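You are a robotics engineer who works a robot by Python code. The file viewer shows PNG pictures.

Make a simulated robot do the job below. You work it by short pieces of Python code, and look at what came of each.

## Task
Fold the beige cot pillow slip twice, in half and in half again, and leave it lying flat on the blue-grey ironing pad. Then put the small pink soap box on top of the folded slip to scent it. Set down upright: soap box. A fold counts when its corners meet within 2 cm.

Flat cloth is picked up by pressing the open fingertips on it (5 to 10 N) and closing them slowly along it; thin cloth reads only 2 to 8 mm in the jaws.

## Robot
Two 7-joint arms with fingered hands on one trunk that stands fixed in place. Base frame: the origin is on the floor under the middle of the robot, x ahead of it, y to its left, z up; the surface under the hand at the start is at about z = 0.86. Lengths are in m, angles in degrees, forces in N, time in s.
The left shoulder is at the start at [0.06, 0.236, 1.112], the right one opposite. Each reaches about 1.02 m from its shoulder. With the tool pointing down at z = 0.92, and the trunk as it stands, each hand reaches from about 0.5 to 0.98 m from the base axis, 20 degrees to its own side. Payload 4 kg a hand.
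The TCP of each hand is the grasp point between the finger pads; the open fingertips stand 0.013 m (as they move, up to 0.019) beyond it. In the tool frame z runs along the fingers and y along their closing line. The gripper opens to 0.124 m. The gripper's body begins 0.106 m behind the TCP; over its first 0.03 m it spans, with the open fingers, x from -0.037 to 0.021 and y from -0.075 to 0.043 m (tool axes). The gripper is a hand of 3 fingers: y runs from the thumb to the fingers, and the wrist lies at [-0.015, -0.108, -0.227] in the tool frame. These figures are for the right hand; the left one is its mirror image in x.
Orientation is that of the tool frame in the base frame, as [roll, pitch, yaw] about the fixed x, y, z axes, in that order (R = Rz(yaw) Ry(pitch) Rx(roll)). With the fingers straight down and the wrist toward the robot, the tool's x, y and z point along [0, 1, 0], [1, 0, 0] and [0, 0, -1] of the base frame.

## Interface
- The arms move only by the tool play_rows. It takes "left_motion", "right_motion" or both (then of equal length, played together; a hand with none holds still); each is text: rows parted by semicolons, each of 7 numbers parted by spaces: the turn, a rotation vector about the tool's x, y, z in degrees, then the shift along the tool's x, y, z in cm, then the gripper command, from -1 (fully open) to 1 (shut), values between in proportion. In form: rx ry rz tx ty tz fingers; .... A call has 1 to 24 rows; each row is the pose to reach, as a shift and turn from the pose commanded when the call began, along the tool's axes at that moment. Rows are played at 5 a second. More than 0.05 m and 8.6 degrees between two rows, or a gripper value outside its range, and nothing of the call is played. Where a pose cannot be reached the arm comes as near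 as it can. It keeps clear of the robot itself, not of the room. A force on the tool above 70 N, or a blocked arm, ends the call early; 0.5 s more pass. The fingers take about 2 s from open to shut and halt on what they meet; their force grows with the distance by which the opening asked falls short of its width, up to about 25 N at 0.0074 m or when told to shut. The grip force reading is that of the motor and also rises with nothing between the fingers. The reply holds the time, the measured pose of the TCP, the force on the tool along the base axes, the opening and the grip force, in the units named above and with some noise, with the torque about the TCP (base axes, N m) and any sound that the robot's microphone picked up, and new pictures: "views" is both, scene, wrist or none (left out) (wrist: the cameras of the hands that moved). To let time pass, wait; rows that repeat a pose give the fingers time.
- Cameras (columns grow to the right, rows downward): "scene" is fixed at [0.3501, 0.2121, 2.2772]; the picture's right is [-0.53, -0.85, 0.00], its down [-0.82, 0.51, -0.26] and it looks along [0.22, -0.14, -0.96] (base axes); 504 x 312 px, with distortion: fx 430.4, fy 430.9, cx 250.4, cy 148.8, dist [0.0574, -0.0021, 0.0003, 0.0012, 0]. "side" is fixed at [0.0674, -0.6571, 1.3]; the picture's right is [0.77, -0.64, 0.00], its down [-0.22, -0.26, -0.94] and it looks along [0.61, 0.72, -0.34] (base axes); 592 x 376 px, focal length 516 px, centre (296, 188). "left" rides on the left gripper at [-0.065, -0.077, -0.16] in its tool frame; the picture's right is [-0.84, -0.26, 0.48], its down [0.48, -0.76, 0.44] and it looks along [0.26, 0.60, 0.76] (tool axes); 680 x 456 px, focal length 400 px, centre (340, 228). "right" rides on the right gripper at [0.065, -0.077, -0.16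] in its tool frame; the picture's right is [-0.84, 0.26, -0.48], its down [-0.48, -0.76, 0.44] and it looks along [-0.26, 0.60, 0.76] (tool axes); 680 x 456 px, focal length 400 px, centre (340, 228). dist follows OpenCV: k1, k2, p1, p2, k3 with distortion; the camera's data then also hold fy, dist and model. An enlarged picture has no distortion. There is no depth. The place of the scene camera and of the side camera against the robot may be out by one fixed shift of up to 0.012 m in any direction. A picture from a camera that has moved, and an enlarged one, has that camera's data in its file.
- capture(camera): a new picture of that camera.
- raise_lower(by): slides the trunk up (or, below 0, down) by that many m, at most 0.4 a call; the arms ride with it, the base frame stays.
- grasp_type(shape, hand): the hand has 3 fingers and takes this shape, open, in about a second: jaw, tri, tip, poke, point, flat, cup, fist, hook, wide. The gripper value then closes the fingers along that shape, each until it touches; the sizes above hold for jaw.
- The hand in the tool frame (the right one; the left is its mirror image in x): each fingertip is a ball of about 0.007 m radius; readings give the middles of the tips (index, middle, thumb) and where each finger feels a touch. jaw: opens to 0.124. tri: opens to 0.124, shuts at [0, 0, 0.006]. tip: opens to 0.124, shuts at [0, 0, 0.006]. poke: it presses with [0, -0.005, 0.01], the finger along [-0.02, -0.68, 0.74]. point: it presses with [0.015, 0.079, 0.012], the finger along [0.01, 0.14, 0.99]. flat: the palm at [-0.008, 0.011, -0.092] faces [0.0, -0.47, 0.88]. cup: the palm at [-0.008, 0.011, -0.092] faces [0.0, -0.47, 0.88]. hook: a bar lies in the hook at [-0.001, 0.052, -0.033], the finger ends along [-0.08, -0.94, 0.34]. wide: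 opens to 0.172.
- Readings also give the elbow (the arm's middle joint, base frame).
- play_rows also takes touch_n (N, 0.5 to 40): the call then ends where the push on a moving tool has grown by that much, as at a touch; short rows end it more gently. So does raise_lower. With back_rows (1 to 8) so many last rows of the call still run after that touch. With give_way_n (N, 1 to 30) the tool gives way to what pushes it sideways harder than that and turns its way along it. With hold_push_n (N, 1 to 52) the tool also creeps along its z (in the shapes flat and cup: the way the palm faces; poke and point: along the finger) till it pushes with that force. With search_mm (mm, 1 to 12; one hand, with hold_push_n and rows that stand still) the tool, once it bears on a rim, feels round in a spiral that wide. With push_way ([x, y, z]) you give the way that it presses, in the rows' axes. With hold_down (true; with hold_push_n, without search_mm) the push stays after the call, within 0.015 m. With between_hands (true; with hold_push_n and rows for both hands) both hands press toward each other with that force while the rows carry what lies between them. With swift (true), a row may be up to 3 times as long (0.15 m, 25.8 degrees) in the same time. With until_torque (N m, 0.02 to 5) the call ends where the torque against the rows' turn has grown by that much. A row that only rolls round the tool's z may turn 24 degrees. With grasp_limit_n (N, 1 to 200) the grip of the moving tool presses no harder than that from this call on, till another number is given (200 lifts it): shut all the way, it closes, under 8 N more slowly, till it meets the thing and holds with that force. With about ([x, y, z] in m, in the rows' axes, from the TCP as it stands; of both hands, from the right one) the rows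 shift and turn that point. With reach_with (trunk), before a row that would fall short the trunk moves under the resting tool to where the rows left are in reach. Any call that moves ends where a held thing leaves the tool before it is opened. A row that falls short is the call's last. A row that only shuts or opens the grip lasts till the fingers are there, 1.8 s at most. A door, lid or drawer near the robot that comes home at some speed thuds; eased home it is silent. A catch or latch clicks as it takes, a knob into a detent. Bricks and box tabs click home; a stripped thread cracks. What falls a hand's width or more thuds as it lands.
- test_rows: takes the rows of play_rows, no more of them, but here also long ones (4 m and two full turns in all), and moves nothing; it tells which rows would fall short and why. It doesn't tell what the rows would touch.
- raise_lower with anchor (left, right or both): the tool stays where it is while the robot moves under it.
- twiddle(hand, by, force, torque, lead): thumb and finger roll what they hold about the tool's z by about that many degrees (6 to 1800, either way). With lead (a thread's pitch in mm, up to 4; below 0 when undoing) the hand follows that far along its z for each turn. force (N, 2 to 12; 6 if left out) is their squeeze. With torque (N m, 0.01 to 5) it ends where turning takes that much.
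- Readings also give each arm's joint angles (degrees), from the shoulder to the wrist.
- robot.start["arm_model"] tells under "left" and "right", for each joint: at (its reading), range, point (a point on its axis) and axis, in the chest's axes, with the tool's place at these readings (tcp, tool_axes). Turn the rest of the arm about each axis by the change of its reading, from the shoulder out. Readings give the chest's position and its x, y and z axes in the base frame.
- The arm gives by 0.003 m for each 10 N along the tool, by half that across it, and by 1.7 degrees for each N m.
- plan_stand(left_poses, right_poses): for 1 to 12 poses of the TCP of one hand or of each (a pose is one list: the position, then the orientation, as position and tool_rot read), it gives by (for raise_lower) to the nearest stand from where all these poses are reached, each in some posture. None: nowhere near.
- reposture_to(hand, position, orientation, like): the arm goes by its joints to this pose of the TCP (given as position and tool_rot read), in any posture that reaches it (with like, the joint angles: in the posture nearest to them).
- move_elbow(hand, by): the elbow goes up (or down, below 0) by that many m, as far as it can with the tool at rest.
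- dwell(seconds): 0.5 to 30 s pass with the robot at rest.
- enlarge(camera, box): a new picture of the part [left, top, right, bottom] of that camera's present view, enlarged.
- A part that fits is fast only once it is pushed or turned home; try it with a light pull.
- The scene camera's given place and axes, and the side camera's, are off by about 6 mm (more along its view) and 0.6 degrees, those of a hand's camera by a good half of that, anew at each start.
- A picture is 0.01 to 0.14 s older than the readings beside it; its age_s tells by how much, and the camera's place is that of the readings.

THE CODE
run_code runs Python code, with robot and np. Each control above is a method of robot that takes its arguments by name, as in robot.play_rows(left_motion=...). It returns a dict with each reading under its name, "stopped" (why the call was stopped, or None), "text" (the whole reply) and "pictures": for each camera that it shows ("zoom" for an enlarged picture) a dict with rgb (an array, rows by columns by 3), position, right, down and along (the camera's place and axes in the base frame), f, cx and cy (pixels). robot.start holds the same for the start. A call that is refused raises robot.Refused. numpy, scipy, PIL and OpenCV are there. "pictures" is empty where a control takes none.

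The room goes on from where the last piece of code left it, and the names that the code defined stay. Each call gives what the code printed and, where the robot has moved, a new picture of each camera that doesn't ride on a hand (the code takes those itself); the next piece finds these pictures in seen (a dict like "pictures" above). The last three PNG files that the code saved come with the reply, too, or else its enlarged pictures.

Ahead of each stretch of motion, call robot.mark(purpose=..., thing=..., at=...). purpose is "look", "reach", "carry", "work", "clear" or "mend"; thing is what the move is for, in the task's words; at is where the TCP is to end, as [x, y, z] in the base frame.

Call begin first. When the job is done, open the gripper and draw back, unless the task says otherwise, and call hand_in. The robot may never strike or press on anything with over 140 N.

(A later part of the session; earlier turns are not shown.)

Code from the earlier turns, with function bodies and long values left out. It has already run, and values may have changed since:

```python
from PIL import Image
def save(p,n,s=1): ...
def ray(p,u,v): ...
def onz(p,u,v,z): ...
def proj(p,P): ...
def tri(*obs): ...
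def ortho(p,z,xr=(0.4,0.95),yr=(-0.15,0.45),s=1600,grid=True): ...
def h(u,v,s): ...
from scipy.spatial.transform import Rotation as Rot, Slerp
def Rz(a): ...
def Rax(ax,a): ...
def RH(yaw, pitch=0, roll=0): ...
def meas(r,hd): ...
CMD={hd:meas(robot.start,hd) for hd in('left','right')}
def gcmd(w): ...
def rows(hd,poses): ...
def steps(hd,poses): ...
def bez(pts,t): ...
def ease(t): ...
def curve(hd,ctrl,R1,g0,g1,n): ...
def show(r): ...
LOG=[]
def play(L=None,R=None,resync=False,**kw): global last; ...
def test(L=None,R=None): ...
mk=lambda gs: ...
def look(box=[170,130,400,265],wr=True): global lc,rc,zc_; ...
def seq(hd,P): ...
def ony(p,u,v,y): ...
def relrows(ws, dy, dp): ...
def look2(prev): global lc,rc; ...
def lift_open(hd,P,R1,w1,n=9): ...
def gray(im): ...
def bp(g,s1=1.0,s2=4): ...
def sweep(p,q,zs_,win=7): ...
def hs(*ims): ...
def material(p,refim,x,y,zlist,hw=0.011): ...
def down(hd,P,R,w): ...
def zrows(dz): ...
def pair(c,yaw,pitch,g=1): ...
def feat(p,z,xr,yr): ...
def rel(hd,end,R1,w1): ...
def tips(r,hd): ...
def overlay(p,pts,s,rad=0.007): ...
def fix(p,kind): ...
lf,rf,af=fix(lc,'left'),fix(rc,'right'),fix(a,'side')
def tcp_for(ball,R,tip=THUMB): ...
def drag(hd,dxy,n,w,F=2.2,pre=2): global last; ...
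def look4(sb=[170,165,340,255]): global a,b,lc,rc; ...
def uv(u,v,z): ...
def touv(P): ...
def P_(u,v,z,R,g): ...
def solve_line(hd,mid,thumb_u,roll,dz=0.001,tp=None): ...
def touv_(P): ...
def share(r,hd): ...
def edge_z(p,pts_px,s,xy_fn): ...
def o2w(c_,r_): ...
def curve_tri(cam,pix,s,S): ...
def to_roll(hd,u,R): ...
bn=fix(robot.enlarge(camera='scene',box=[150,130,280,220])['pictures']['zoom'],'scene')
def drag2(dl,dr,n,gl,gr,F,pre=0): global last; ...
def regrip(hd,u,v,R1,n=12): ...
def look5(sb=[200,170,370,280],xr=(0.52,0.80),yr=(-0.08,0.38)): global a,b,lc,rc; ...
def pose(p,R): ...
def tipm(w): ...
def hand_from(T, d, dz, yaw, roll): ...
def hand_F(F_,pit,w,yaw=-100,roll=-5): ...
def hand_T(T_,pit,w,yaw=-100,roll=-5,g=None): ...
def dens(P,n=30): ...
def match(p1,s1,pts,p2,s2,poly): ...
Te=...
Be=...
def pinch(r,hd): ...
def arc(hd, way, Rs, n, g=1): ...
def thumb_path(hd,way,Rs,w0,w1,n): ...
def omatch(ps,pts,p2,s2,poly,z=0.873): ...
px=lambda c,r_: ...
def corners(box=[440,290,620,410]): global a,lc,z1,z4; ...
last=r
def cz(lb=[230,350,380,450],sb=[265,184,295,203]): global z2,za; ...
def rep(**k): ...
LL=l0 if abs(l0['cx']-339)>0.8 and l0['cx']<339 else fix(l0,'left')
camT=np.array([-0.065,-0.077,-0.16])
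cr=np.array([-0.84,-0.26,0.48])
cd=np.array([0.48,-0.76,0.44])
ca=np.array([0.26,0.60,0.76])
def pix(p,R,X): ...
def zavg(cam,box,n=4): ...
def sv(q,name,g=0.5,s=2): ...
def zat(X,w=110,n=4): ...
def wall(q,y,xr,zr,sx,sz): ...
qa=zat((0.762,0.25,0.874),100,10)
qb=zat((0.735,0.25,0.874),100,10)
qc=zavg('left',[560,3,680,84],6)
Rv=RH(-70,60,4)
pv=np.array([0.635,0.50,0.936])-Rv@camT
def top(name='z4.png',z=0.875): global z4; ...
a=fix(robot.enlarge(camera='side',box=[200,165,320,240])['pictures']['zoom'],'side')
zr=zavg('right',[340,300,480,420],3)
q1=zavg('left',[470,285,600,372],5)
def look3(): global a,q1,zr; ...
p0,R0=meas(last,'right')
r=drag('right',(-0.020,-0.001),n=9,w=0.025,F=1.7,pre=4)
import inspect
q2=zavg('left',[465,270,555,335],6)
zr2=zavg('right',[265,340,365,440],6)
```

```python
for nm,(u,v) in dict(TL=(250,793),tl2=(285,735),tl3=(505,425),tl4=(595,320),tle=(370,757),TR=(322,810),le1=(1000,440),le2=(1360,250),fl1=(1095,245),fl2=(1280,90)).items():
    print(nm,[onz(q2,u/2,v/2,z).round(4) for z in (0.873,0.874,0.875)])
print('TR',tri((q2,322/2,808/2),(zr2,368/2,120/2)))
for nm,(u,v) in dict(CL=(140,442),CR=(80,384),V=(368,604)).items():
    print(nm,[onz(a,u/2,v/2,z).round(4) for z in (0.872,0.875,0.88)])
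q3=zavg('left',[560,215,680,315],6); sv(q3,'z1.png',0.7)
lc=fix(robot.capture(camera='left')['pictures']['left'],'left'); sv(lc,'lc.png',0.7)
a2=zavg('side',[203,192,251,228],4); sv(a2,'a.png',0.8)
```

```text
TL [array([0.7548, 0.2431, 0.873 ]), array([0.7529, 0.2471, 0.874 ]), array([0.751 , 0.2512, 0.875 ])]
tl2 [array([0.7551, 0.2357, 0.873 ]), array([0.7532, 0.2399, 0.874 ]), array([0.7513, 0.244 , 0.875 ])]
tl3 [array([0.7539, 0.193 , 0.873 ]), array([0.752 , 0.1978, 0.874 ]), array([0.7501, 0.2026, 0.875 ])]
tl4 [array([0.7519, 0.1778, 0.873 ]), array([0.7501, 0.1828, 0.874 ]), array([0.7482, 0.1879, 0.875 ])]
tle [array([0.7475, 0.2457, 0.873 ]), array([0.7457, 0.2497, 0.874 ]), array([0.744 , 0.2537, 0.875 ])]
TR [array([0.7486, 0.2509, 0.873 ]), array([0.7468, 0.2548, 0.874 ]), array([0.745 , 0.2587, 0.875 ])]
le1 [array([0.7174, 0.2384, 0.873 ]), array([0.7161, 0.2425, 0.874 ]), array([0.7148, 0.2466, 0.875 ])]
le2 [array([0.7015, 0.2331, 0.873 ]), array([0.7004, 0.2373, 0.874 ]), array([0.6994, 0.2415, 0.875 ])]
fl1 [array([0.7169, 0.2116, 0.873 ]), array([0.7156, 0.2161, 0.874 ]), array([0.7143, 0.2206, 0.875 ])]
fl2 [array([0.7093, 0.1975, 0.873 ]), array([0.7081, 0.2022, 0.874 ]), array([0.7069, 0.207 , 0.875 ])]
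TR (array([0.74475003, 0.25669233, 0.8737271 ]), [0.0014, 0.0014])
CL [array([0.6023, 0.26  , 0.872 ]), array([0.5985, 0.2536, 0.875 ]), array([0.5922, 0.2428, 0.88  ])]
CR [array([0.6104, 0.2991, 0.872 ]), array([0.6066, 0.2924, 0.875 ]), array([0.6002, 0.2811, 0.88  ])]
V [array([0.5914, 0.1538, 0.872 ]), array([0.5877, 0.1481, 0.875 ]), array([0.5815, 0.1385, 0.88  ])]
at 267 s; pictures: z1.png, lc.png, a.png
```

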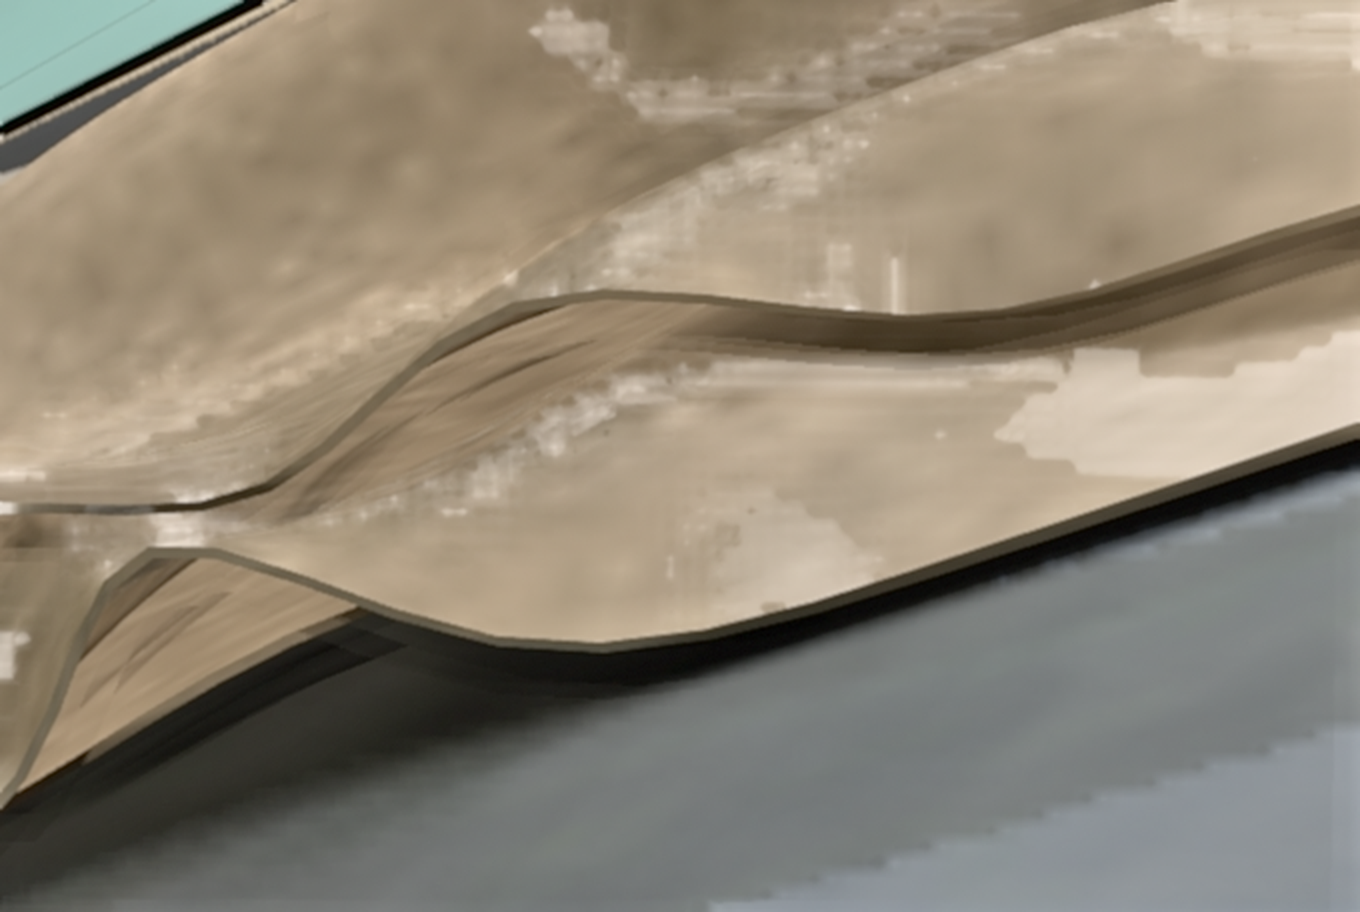

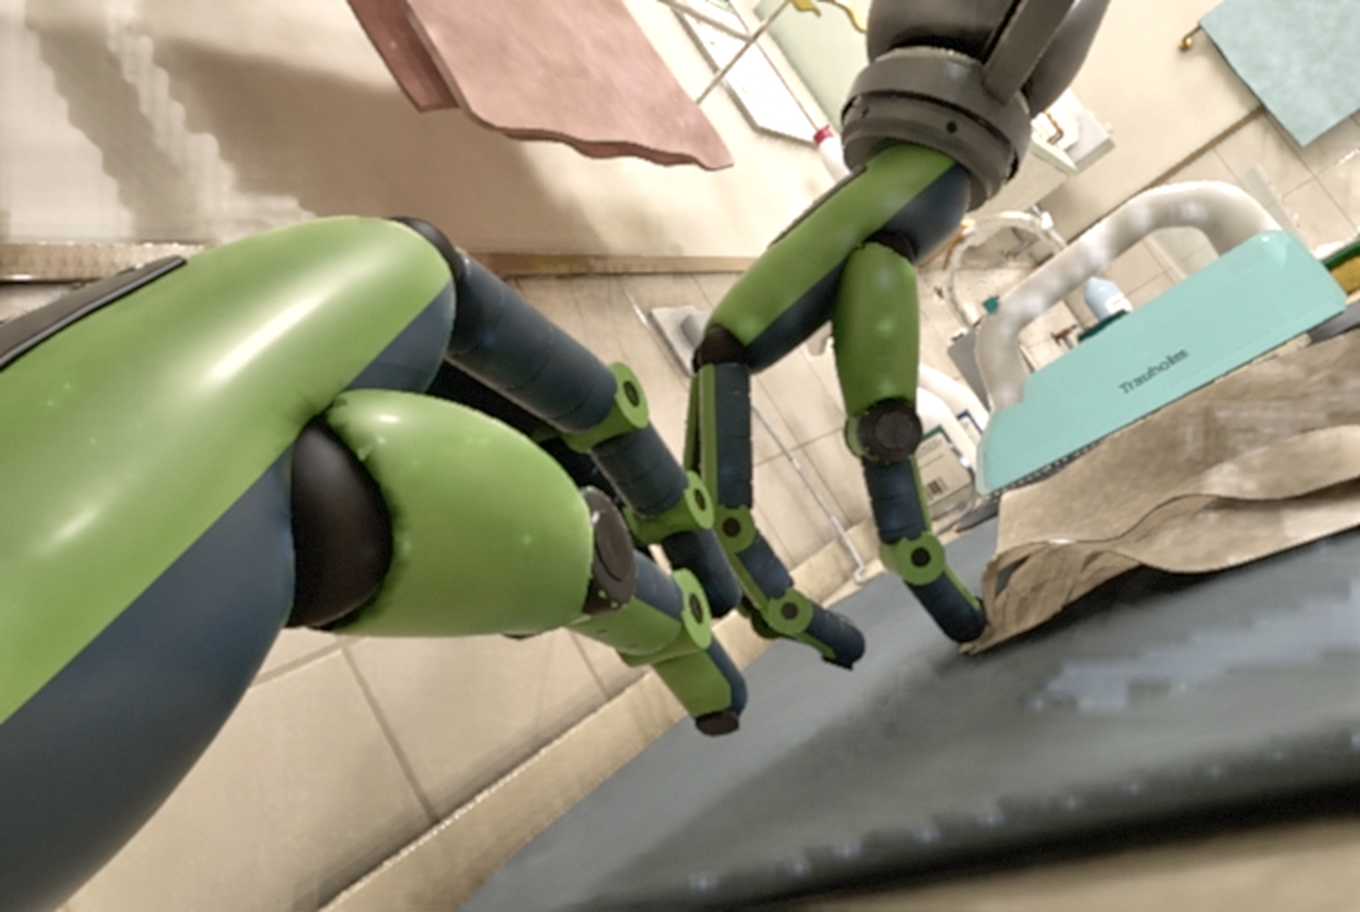

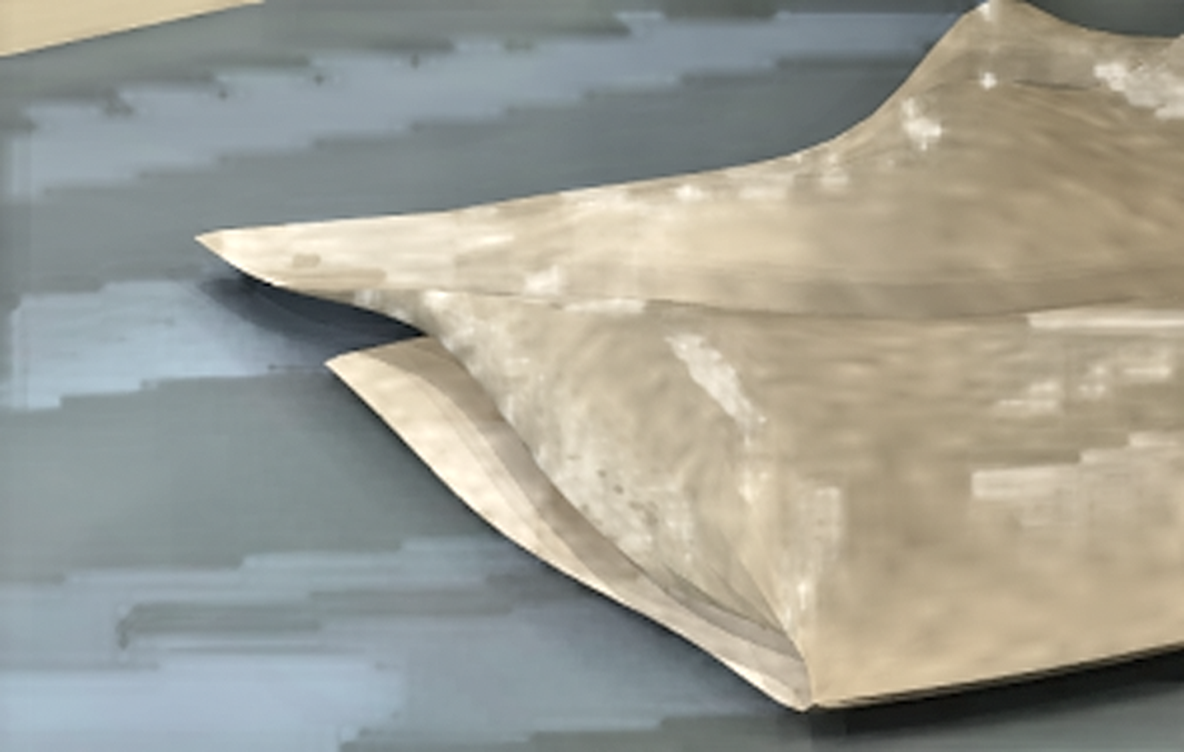

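```python
q4=zavg('left',[525,268,615,328],12)
im=q4['rgb']
g=(255*(np.clip(im-0,0,60)/60.)**0.7).clip(0,255).astype(np.uint8); Image.fromarray(g).resize((g.shape[1]*2,g.shape[0]*2),Image.LANCZOS).save('z1.png')
sv(q4,'z2.png',0.55)
```

```text
at 267 s; pictures: z1.png, z2.png
```

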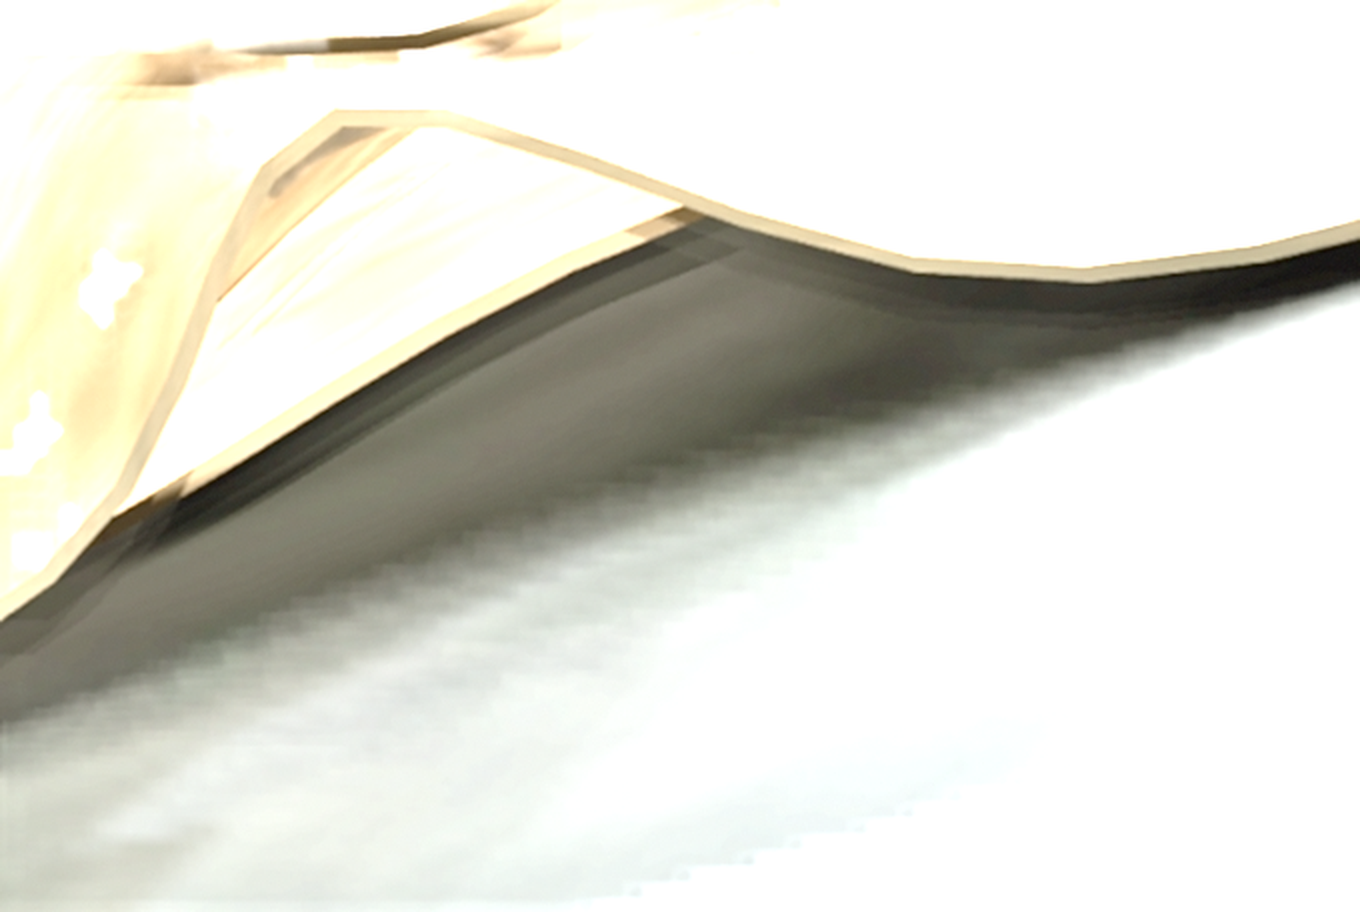

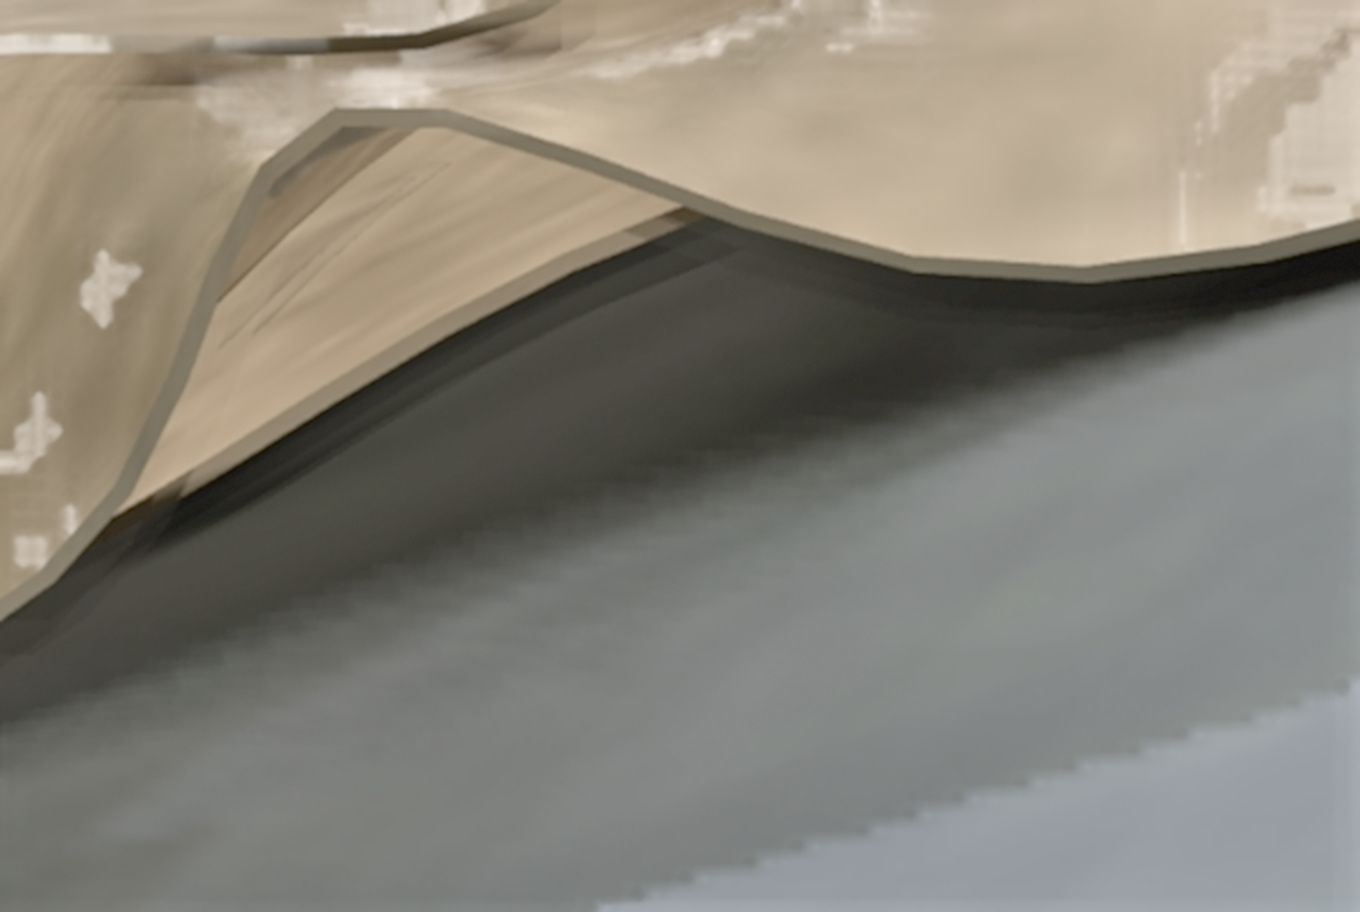

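```python
pics=[k for k,v in globals().items() if isinstance(v,dict) and 'rgb' in v]
for k in pics:
    v=globals()[k]; print(k,np.array(v['rgb']).shape,np.round(v['position'],3),round(float(v['f'])))
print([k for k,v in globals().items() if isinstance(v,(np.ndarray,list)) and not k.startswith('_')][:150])
import os; print(sorted(os.listdir('.'))[:80])
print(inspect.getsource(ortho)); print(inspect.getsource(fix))
```

```text
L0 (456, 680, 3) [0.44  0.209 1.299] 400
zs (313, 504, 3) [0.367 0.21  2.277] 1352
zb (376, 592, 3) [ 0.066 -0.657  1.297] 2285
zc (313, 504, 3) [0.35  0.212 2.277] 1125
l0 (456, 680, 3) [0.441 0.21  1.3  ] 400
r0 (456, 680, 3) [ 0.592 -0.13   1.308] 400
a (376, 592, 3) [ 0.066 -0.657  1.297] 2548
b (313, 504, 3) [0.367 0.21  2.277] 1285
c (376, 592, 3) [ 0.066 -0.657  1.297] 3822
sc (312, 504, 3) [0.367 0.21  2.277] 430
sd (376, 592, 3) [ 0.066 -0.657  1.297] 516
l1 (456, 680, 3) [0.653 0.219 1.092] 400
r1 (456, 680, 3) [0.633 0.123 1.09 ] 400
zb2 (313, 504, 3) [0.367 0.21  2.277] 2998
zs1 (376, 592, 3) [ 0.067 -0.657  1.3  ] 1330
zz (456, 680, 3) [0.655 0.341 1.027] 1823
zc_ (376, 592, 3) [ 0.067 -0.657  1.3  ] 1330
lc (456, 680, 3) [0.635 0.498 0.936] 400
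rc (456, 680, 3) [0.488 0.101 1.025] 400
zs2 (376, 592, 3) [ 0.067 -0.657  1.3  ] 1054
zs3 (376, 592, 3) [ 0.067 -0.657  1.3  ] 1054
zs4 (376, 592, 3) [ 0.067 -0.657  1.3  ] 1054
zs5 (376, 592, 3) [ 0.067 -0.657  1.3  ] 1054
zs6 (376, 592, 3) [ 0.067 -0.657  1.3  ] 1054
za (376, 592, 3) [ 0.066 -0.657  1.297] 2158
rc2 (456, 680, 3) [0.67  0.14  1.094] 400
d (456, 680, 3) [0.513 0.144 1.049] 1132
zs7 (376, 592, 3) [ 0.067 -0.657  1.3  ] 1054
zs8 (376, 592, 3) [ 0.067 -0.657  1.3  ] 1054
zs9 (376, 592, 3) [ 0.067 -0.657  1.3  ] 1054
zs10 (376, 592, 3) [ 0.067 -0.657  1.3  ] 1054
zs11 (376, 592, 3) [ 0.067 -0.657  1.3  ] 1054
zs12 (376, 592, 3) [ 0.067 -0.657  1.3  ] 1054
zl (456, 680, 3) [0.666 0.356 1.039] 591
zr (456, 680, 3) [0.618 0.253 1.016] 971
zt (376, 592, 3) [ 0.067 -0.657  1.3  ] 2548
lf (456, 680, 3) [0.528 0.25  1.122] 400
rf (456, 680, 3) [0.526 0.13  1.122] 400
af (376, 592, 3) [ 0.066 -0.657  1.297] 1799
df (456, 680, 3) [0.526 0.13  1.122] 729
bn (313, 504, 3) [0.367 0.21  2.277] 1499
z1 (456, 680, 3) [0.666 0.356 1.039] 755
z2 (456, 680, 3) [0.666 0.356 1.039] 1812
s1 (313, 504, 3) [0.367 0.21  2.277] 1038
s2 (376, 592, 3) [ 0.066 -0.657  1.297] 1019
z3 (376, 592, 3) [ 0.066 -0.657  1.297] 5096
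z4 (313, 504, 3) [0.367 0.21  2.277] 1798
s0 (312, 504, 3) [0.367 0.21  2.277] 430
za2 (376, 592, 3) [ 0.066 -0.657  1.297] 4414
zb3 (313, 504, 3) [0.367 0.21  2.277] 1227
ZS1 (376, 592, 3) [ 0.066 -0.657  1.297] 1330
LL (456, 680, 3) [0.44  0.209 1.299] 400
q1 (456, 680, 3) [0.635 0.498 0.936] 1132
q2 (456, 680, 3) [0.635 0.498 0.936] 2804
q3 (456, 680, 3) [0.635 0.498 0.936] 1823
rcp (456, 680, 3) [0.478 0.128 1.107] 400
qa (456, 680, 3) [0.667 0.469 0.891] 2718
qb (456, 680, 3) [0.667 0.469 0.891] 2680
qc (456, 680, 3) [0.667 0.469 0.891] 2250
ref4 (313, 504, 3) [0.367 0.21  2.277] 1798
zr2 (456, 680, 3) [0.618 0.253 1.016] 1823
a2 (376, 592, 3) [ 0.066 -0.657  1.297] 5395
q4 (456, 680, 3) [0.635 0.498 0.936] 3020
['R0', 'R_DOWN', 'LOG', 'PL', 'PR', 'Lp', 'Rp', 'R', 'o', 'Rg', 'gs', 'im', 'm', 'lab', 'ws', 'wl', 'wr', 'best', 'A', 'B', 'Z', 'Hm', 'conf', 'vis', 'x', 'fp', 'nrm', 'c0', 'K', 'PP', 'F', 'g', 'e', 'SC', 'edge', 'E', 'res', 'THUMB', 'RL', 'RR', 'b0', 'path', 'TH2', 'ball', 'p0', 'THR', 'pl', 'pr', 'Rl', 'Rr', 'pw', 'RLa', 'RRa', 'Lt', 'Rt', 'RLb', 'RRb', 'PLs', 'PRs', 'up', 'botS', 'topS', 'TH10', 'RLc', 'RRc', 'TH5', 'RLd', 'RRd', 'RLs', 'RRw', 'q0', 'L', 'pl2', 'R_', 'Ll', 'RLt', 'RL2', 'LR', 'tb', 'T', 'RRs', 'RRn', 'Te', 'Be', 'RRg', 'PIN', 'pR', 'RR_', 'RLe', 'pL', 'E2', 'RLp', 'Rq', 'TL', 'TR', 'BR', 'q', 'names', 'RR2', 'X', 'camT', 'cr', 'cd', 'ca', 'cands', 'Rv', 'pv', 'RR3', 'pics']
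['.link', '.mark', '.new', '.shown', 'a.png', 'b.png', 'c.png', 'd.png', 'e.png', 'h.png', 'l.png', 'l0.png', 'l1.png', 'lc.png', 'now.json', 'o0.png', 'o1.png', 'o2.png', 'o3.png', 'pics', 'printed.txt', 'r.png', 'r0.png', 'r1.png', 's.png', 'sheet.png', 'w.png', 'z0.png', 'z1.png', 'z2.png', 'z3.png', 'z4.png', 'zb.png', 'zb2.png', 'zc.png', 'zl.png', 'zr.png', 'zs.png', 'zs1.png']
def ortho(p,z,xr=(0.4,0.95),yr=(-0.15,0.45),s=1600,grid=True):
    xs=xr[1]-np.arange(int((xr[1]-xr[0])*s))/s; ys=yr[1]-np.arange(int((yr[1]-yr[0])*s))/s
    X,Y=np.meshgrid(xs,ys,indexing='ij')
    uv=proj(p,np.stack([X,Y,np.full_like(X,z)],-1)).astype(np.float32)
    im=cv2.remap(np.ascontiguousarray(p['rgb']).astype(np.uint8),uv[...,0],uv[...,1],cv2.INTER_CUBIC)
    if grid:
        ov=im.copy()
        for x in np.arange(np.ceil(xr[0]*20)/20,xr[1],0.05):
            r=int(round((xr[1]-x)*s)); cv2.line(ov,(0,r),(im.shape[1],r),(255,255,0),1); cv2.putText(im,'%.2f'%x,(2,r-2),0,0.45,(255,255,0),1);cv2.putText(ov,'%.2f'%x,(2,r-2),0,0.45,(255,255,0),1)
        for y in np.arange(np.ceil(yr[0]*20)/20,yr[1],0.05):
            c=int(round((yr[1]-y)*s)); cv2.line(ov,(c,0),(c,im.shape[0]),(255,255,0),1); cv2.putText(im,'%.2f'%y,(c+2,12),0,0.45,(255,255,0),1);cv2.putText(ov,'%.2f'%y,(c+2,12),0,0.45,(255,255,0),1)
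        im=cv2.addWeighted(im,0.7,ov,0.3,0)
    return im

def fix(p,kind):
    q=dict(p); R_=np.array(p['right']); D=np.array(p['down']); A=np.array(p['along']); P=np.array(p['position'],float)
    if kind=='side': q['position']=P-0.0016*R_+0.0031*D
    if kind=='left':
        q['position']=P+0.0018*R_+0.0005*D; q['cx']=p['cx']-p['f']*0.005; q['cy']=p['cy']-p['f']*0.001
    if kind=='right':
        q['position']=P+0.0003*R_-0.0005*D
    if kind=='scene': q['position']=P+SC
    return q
at 267 s; pictures: none, as the robot has not moved
```

```python
Image.fromarray(ortho(LL,0.873,(0.40,0.85),(-0.05,0.38),2400)).save('o0.png')
Image.fromarray(ortho(bn,0.873,(0.50,0.85),(-0.05,0.38),2800)).save('o1.png')
Image.fromarray(ortho(lf,0.873,(0.50,0.85),(-0.05,0.38),2800)).save('o2.png')
print(np.round(Te,3) if 'Te' in globals() else None); print(np.round(Be,3))
```

```text
[[0.645 0.083 0.993]
 [0.63  0.09  0.981]
 [0.62  0.093 0.97 ]
 [0.612 0.091 0.965]
 [0.599 0.081 0.959]
 [0.583 0.067 0.949]
 [0.569 0.056 0.94 ]
 [0.556 0.042 0.934]
 [0.548 0.033 0.936]]
[[0.537 0.018 0.911]
 [0.546 0.013 0.903]
 [0.559 0.011 0.901]
 [0.576 0.016 0.907]
 [0.586 0.029 0.918]
 [0.597 0.042 0.919]
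 [0.609 0.053 0.925]
 [0.623 0.06  0.933]
 [0.633 0.064 0.937]]
at 267 s; pictures: o0.png, o1.png, o2.png
```

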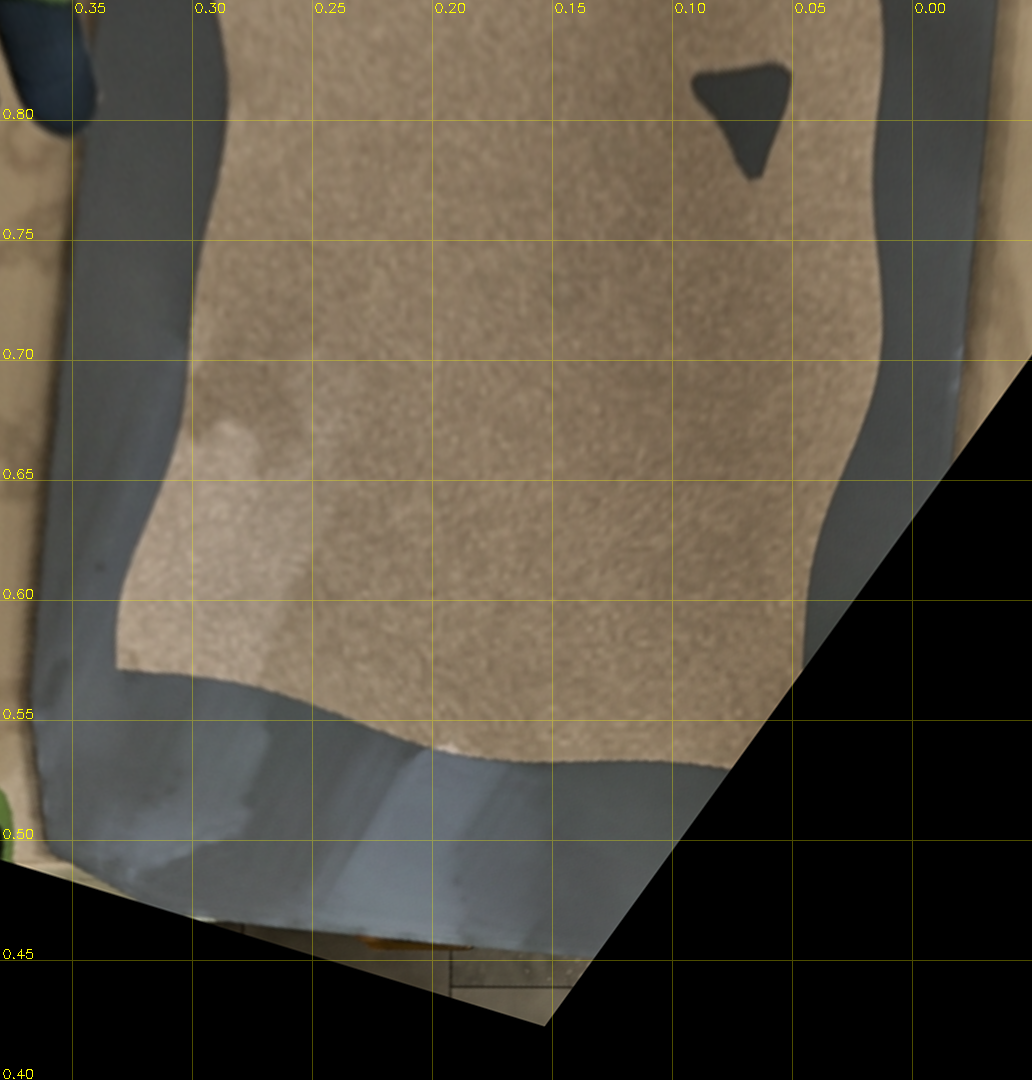

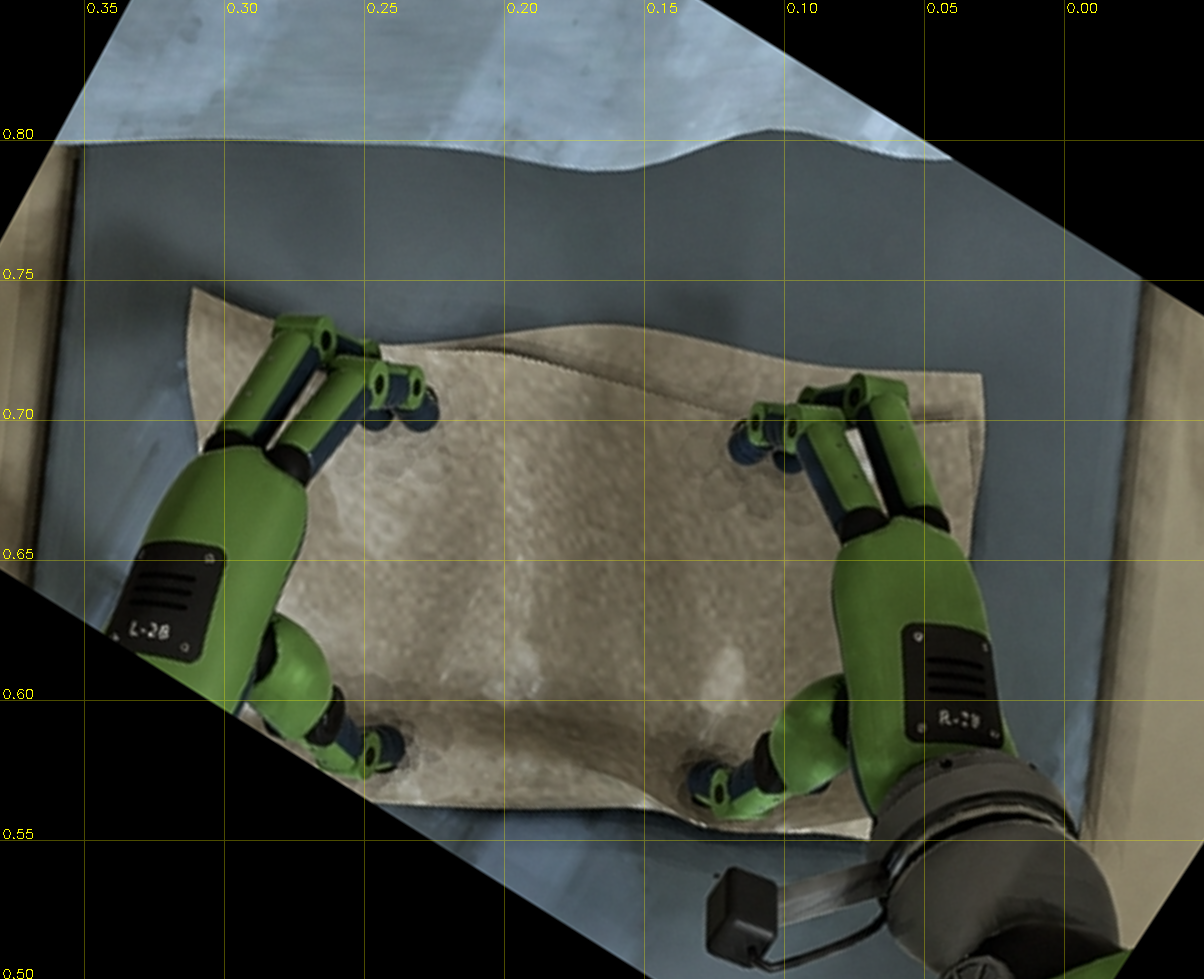

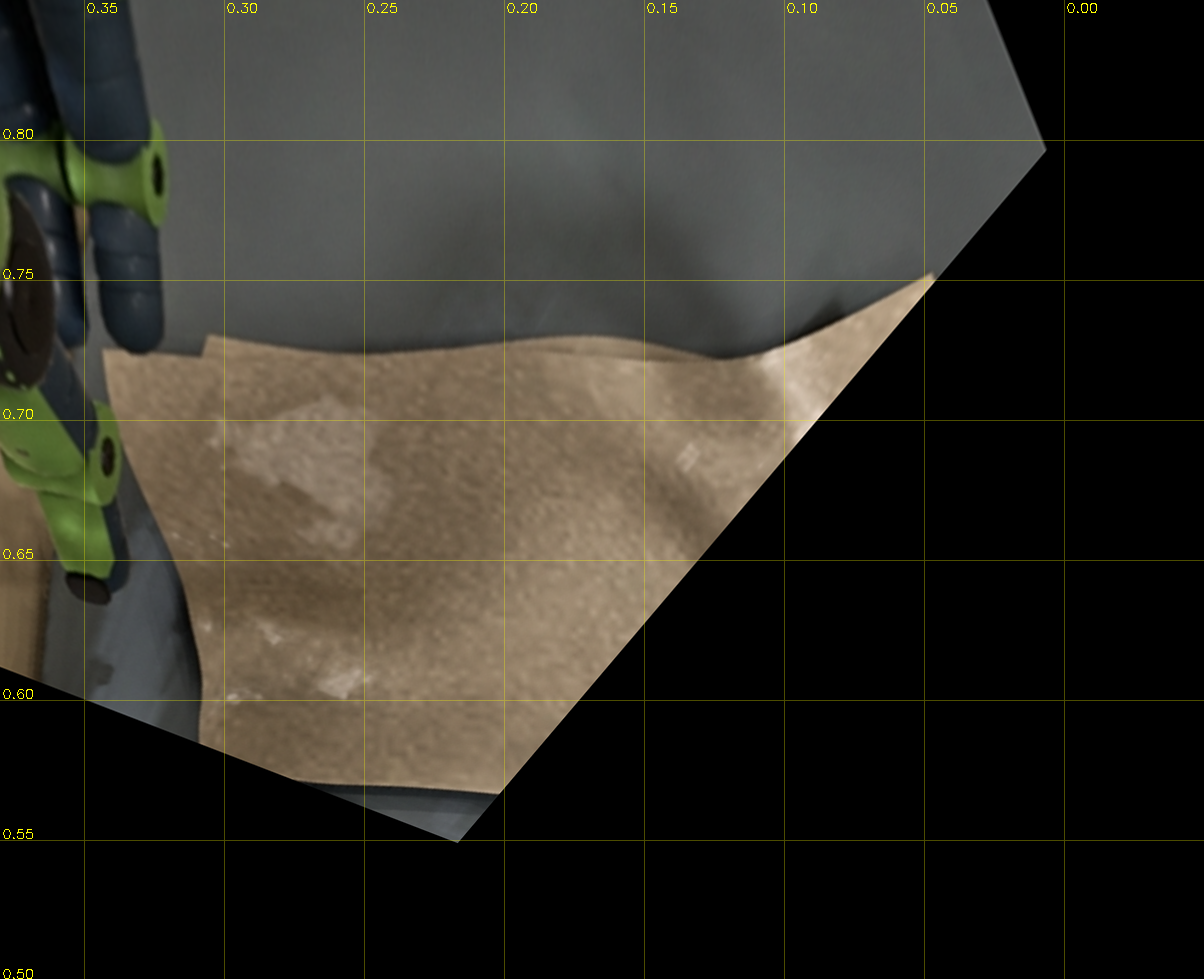

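```python
sv(qa,'o0.png',0.6); sv(qb,'o1.png',0.6); sv(qc,'o2.png',0.6)
for q_ in (qa,qb,qc):
    print(np.round(proj(q_,[[0.778,0.245,0.874],[0.757,0.23,0.873],[0.757,0.25,0.873],[0.70,0.25,0.873],[0.65,0.25,0.873],[0.60,0.25,0.873]])*2).tolist())
```

```text
[[519.0, 699.0], [831.0, 210.0], [770.0, 376.0], [1555.0, -836.0], [2408.0, -2155.0], [3478.0, -3807.0]]
[[186.0, 1225.0], [493.0, 743.0], [434.0, 906.0], [1207.0, -289.0], [2049.0, -1589.0], [3104.0, -3218.0]]
[[-1149.0, 3495.0], [-891.0, 3090.0], [-941.0, 3227.0], [-292.0, 2224.0], [415.0, 1132.0], [1300.0, -235.0]]
at 267 s; pictures: o0.png, o1.png, o2.png
```

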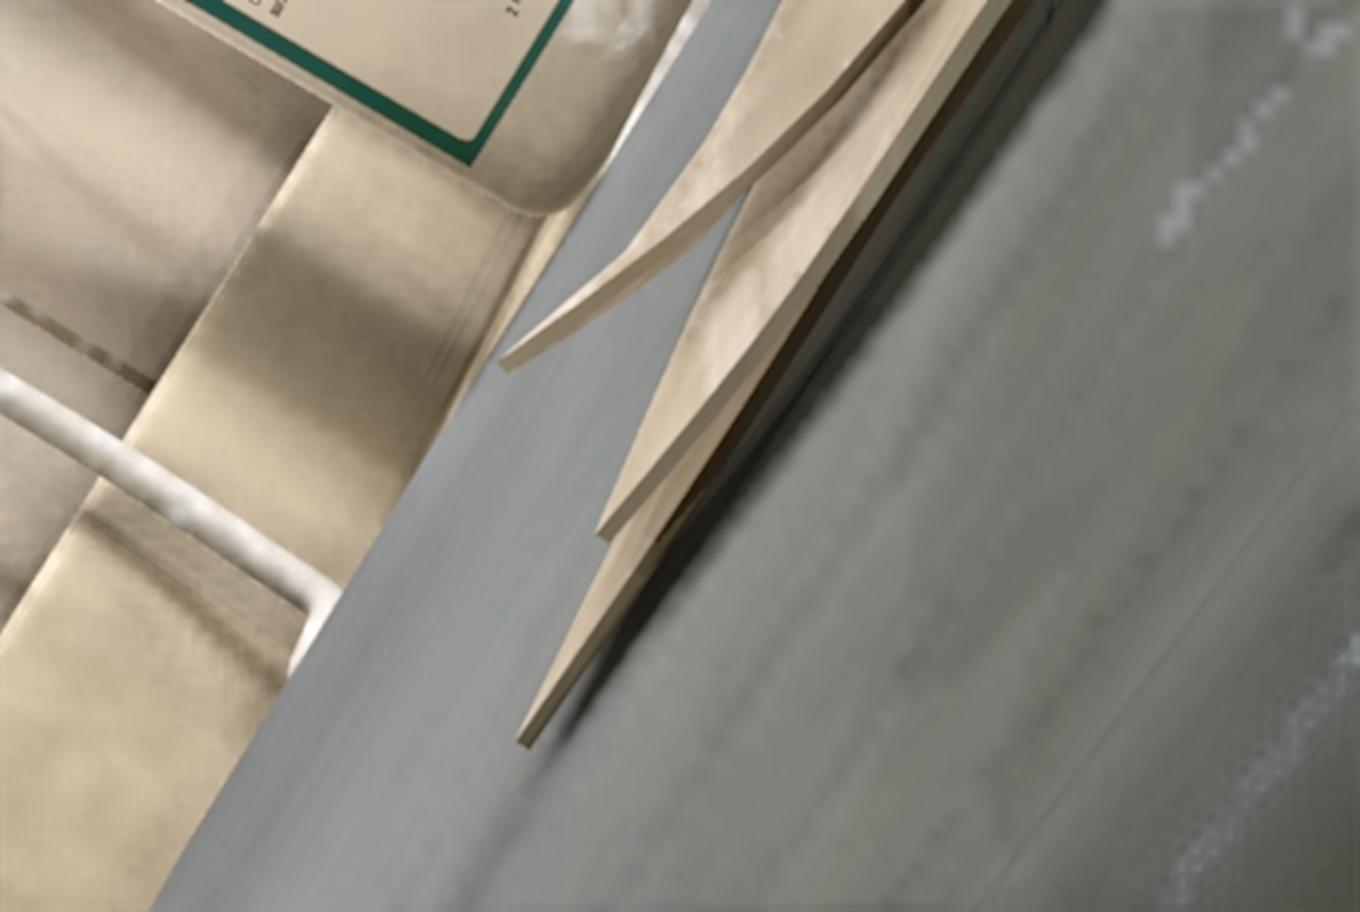

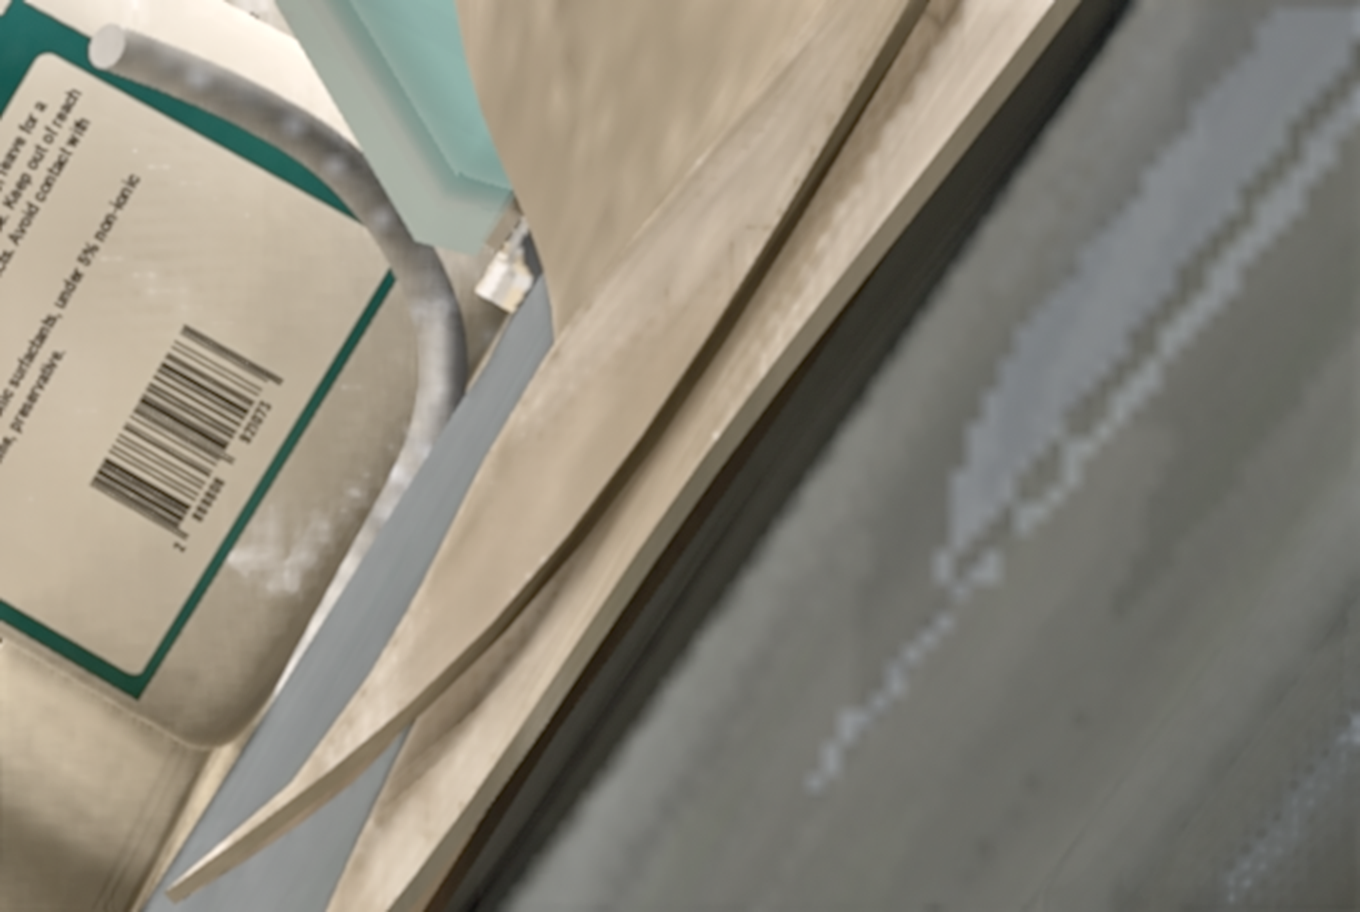

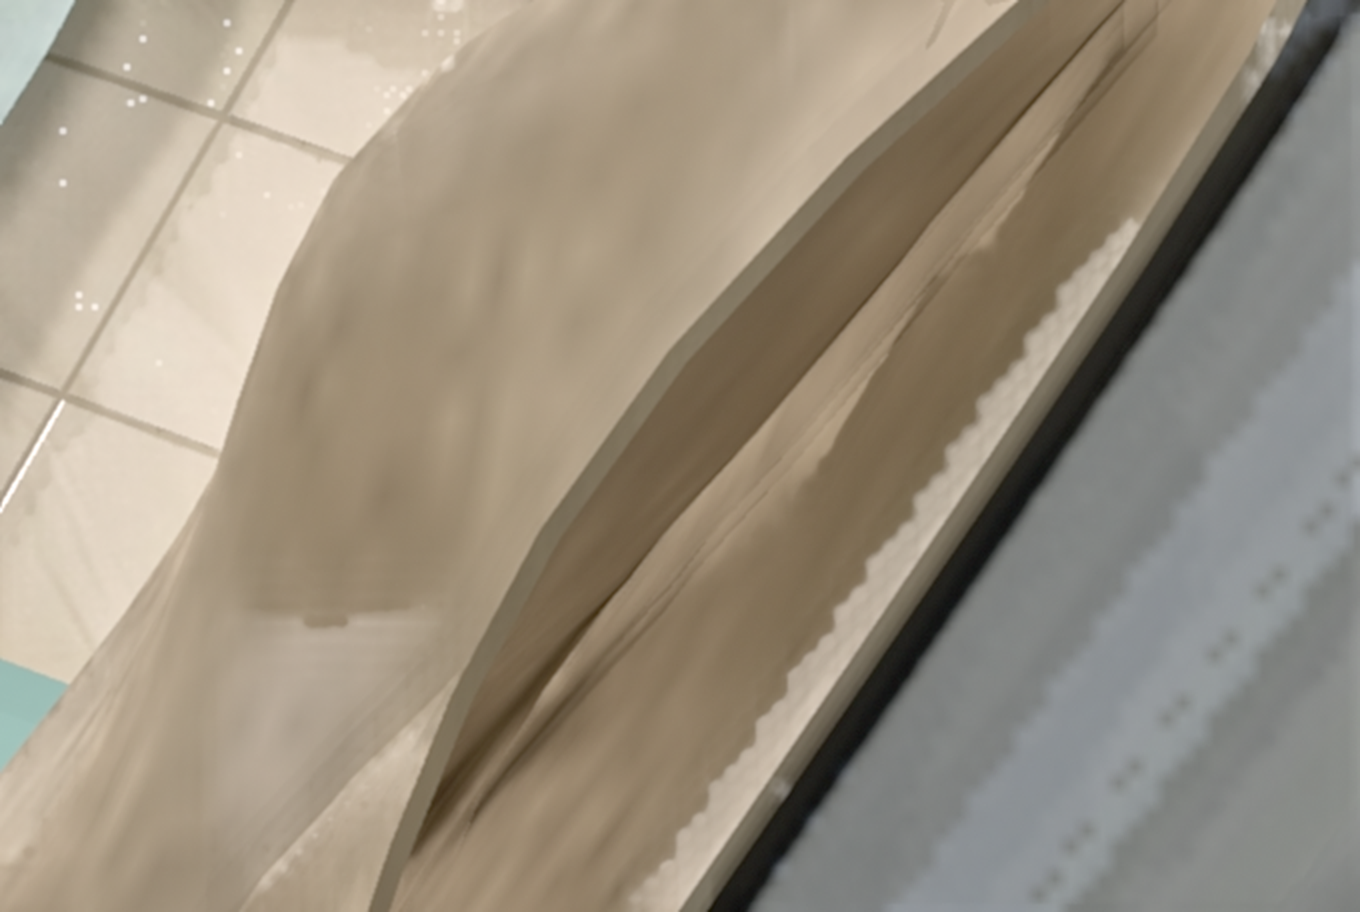

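```python
print(pv,Rot.from_matrix(Rv).as_euler('xyz',degrees=True)); print(camT,cr,cd,ca)
print(CMD['left'][0],Rot.from_matrix(CMD['left'][1]).as_euler('xyz',degrees=True))
for r in LOG[-8:]:
    print(r.get('time'),np.round(meas(r,'left')[0],3),np.round(Rot.from_matrix(meas(r,'left')[1]).as_euler('xyz',degrees=True)),np.round(tips(r,'right')[2],4))
print(last['text'])
```

```text
[0.75736357 0.35610906 0.92725056] [120.  -4.  20.]
[-0.065 -0.077 -0.16 ] [-0.84 -0.26  0.48] [ 0.48 -0.76  0.44] [0.26 0.6  0.76]
[0.75736357 0.35610906 0.92725056] [120.  -4.  20.]
None [0.724 0.234 0.908] [162.   4.  -0.] [0.6126 0.2418 0.8825]
None [0.724 0.234 0.909] [162.   4.  -0.] [0.5863 0.1614 0.9609]
None [0.775 0.318 0.918] [117.   1.  17.] [0.5861 0.1617 0.9606]
None [0.776 0.318 0.92 ] [118. -32.  17.] [0.5861 0.1618 0.9606]
None [0.758 0.355 0.927] [120.  -4.  20.] [0.7212 0.2472 0.8836]
None [0.758 0.355 0.927] [120.  -4.  20.] [0.7211 0.2449 0.883 ]
None [0.758 0.355 0.927] [120.  -4.  20.] [0.7636 0.2404 0.8844]
None [0.758 0.355 0.927] [120.  -4.  20.] [0.767  0.2442 0.8856]
time_s: 266.6
left_position: [0.7581, 0.3549, 0.9267]
left_tool_rot: [119.9, -3.9, 20.2]
left_contact_force: [0.4, 0.6, 0.4]
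left_torque: [-0.02, -0.01, -0.01]
left_width: 0.0075
left_grasp_force: 0.1
left_shape: jaw
left_fingertips: [[-0.0082, 0.0107, 0.0053], [0.0084, 0.0112, 0.0056], [0.0001, -0.011, 0.0065]]
left_joint angles: [27.4, 69.6, -12.2, 47.8, -96.0, -99.9, 49.3]
left_elbow: [0.3999, 0.4443, 1.1467]
right_position: [0.7609, 0.2541, 0.8943]
right_tool_rot: [161.9, 4.8, 121.8]
right_contact_force: [0.9, 1.3, 1.0]
right_torque: [-0.02, -0.01, 0.01]
right_width: 0.0257
right_grasp_force: 0.1
right_shape: jaw
right_fingertips: [[0.0083, 0.0191, 0.0052], [-0.0094, 0.0199, 0.0051], [0.0001, -0.0211, 0.0087]]
right_joint angles: [-21.6, 73.2, 21.2, 68.6, -116.4, 26.9, 82.9]
right_elbow: [0.4183, -0.115, 1.2406]
right joints allow a turn about the tool's z of: [80.0, -10.0]
trunk travel left (down, up): [-0.474, 0.116]
chest position: [0.0028, 0.0019, 1.1111]
chest axes: [[1.0, 0.0, -0.0029], [0.0, 1.0, -0.0016], [0.0029, 0.0016, 1.0]]
at 267 s; pictures: none, as the robot has not moved
```

```python
p0,R0_=CMD['left']
for rpy,pp in (((118,-32,17),(0.776,0.318,0.92)),((120,-33,20),(0.758,0.355,0.925)),((120,-35,18),(0.765,0.35,0.925))):
    R_=Rot.from_euler('xyz',rpy,degrees=True).as_matrix(); pp=np.array(pp)
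    print('cam',(pp+R_@camT).round(3),'wrist',(pp+R_@np.array([0.015,-0.108,-0.227])).round(3),'thumb',(pp+R_@np.array([0,-0.011,0.0065])).round(3),'thumbbase',(pp+R_@np.array([-0.02,-0.05,-0.07])).round(3),
      pix(pp,R_,(0.753,0.247,0.874)),pix(pp,R_,(0.70,0.25,0.878)))
R_=Rot.from_euler('xyz',(120,-34,19),degrees=True).as_matrix()
Lp=curve('left',[np.array([0.762,0.352,0.925])],R_,gcmd(0.0075),gcmd(0.0075),7)
print((Lp[-1][0]+R_@camT).round(3)); test(L=Lp)
```

```text
cam [0.668 0.47  0.892] wrist [0.709 0.56  0.937] thumb [0.783 0.319 0.909] thumbbase [0.741 0.396 0.9  ] [481. 282.] [526. 197.]
cam [0.639 0.5   0.901] wrist [0.674 0.591 0.95 ] thumb [0.765 0.357 0.914] thumbbase [0.717 0.431 0.907] [482. 275.] [519. 204.]
cam [0.652 0.5   0.899] wrist [0.688 0.589 0.95 ] thumb [0.772 0.352 0.915] thumbbase [0.727 0.428 0.907] [483. 270.] [518. 195.]
[0.646 0.499 0.9  ]
L steps [1.000e-03 5.338e+00]
every row is in reach
left fingertips at the last pose, as now bent (base frame): [[0.755, 0.339, 0.926], [0.769, 0.343, 0.936], [0.769, 0.353, 0.914]]
at 267 s; pictures: scene, side
```

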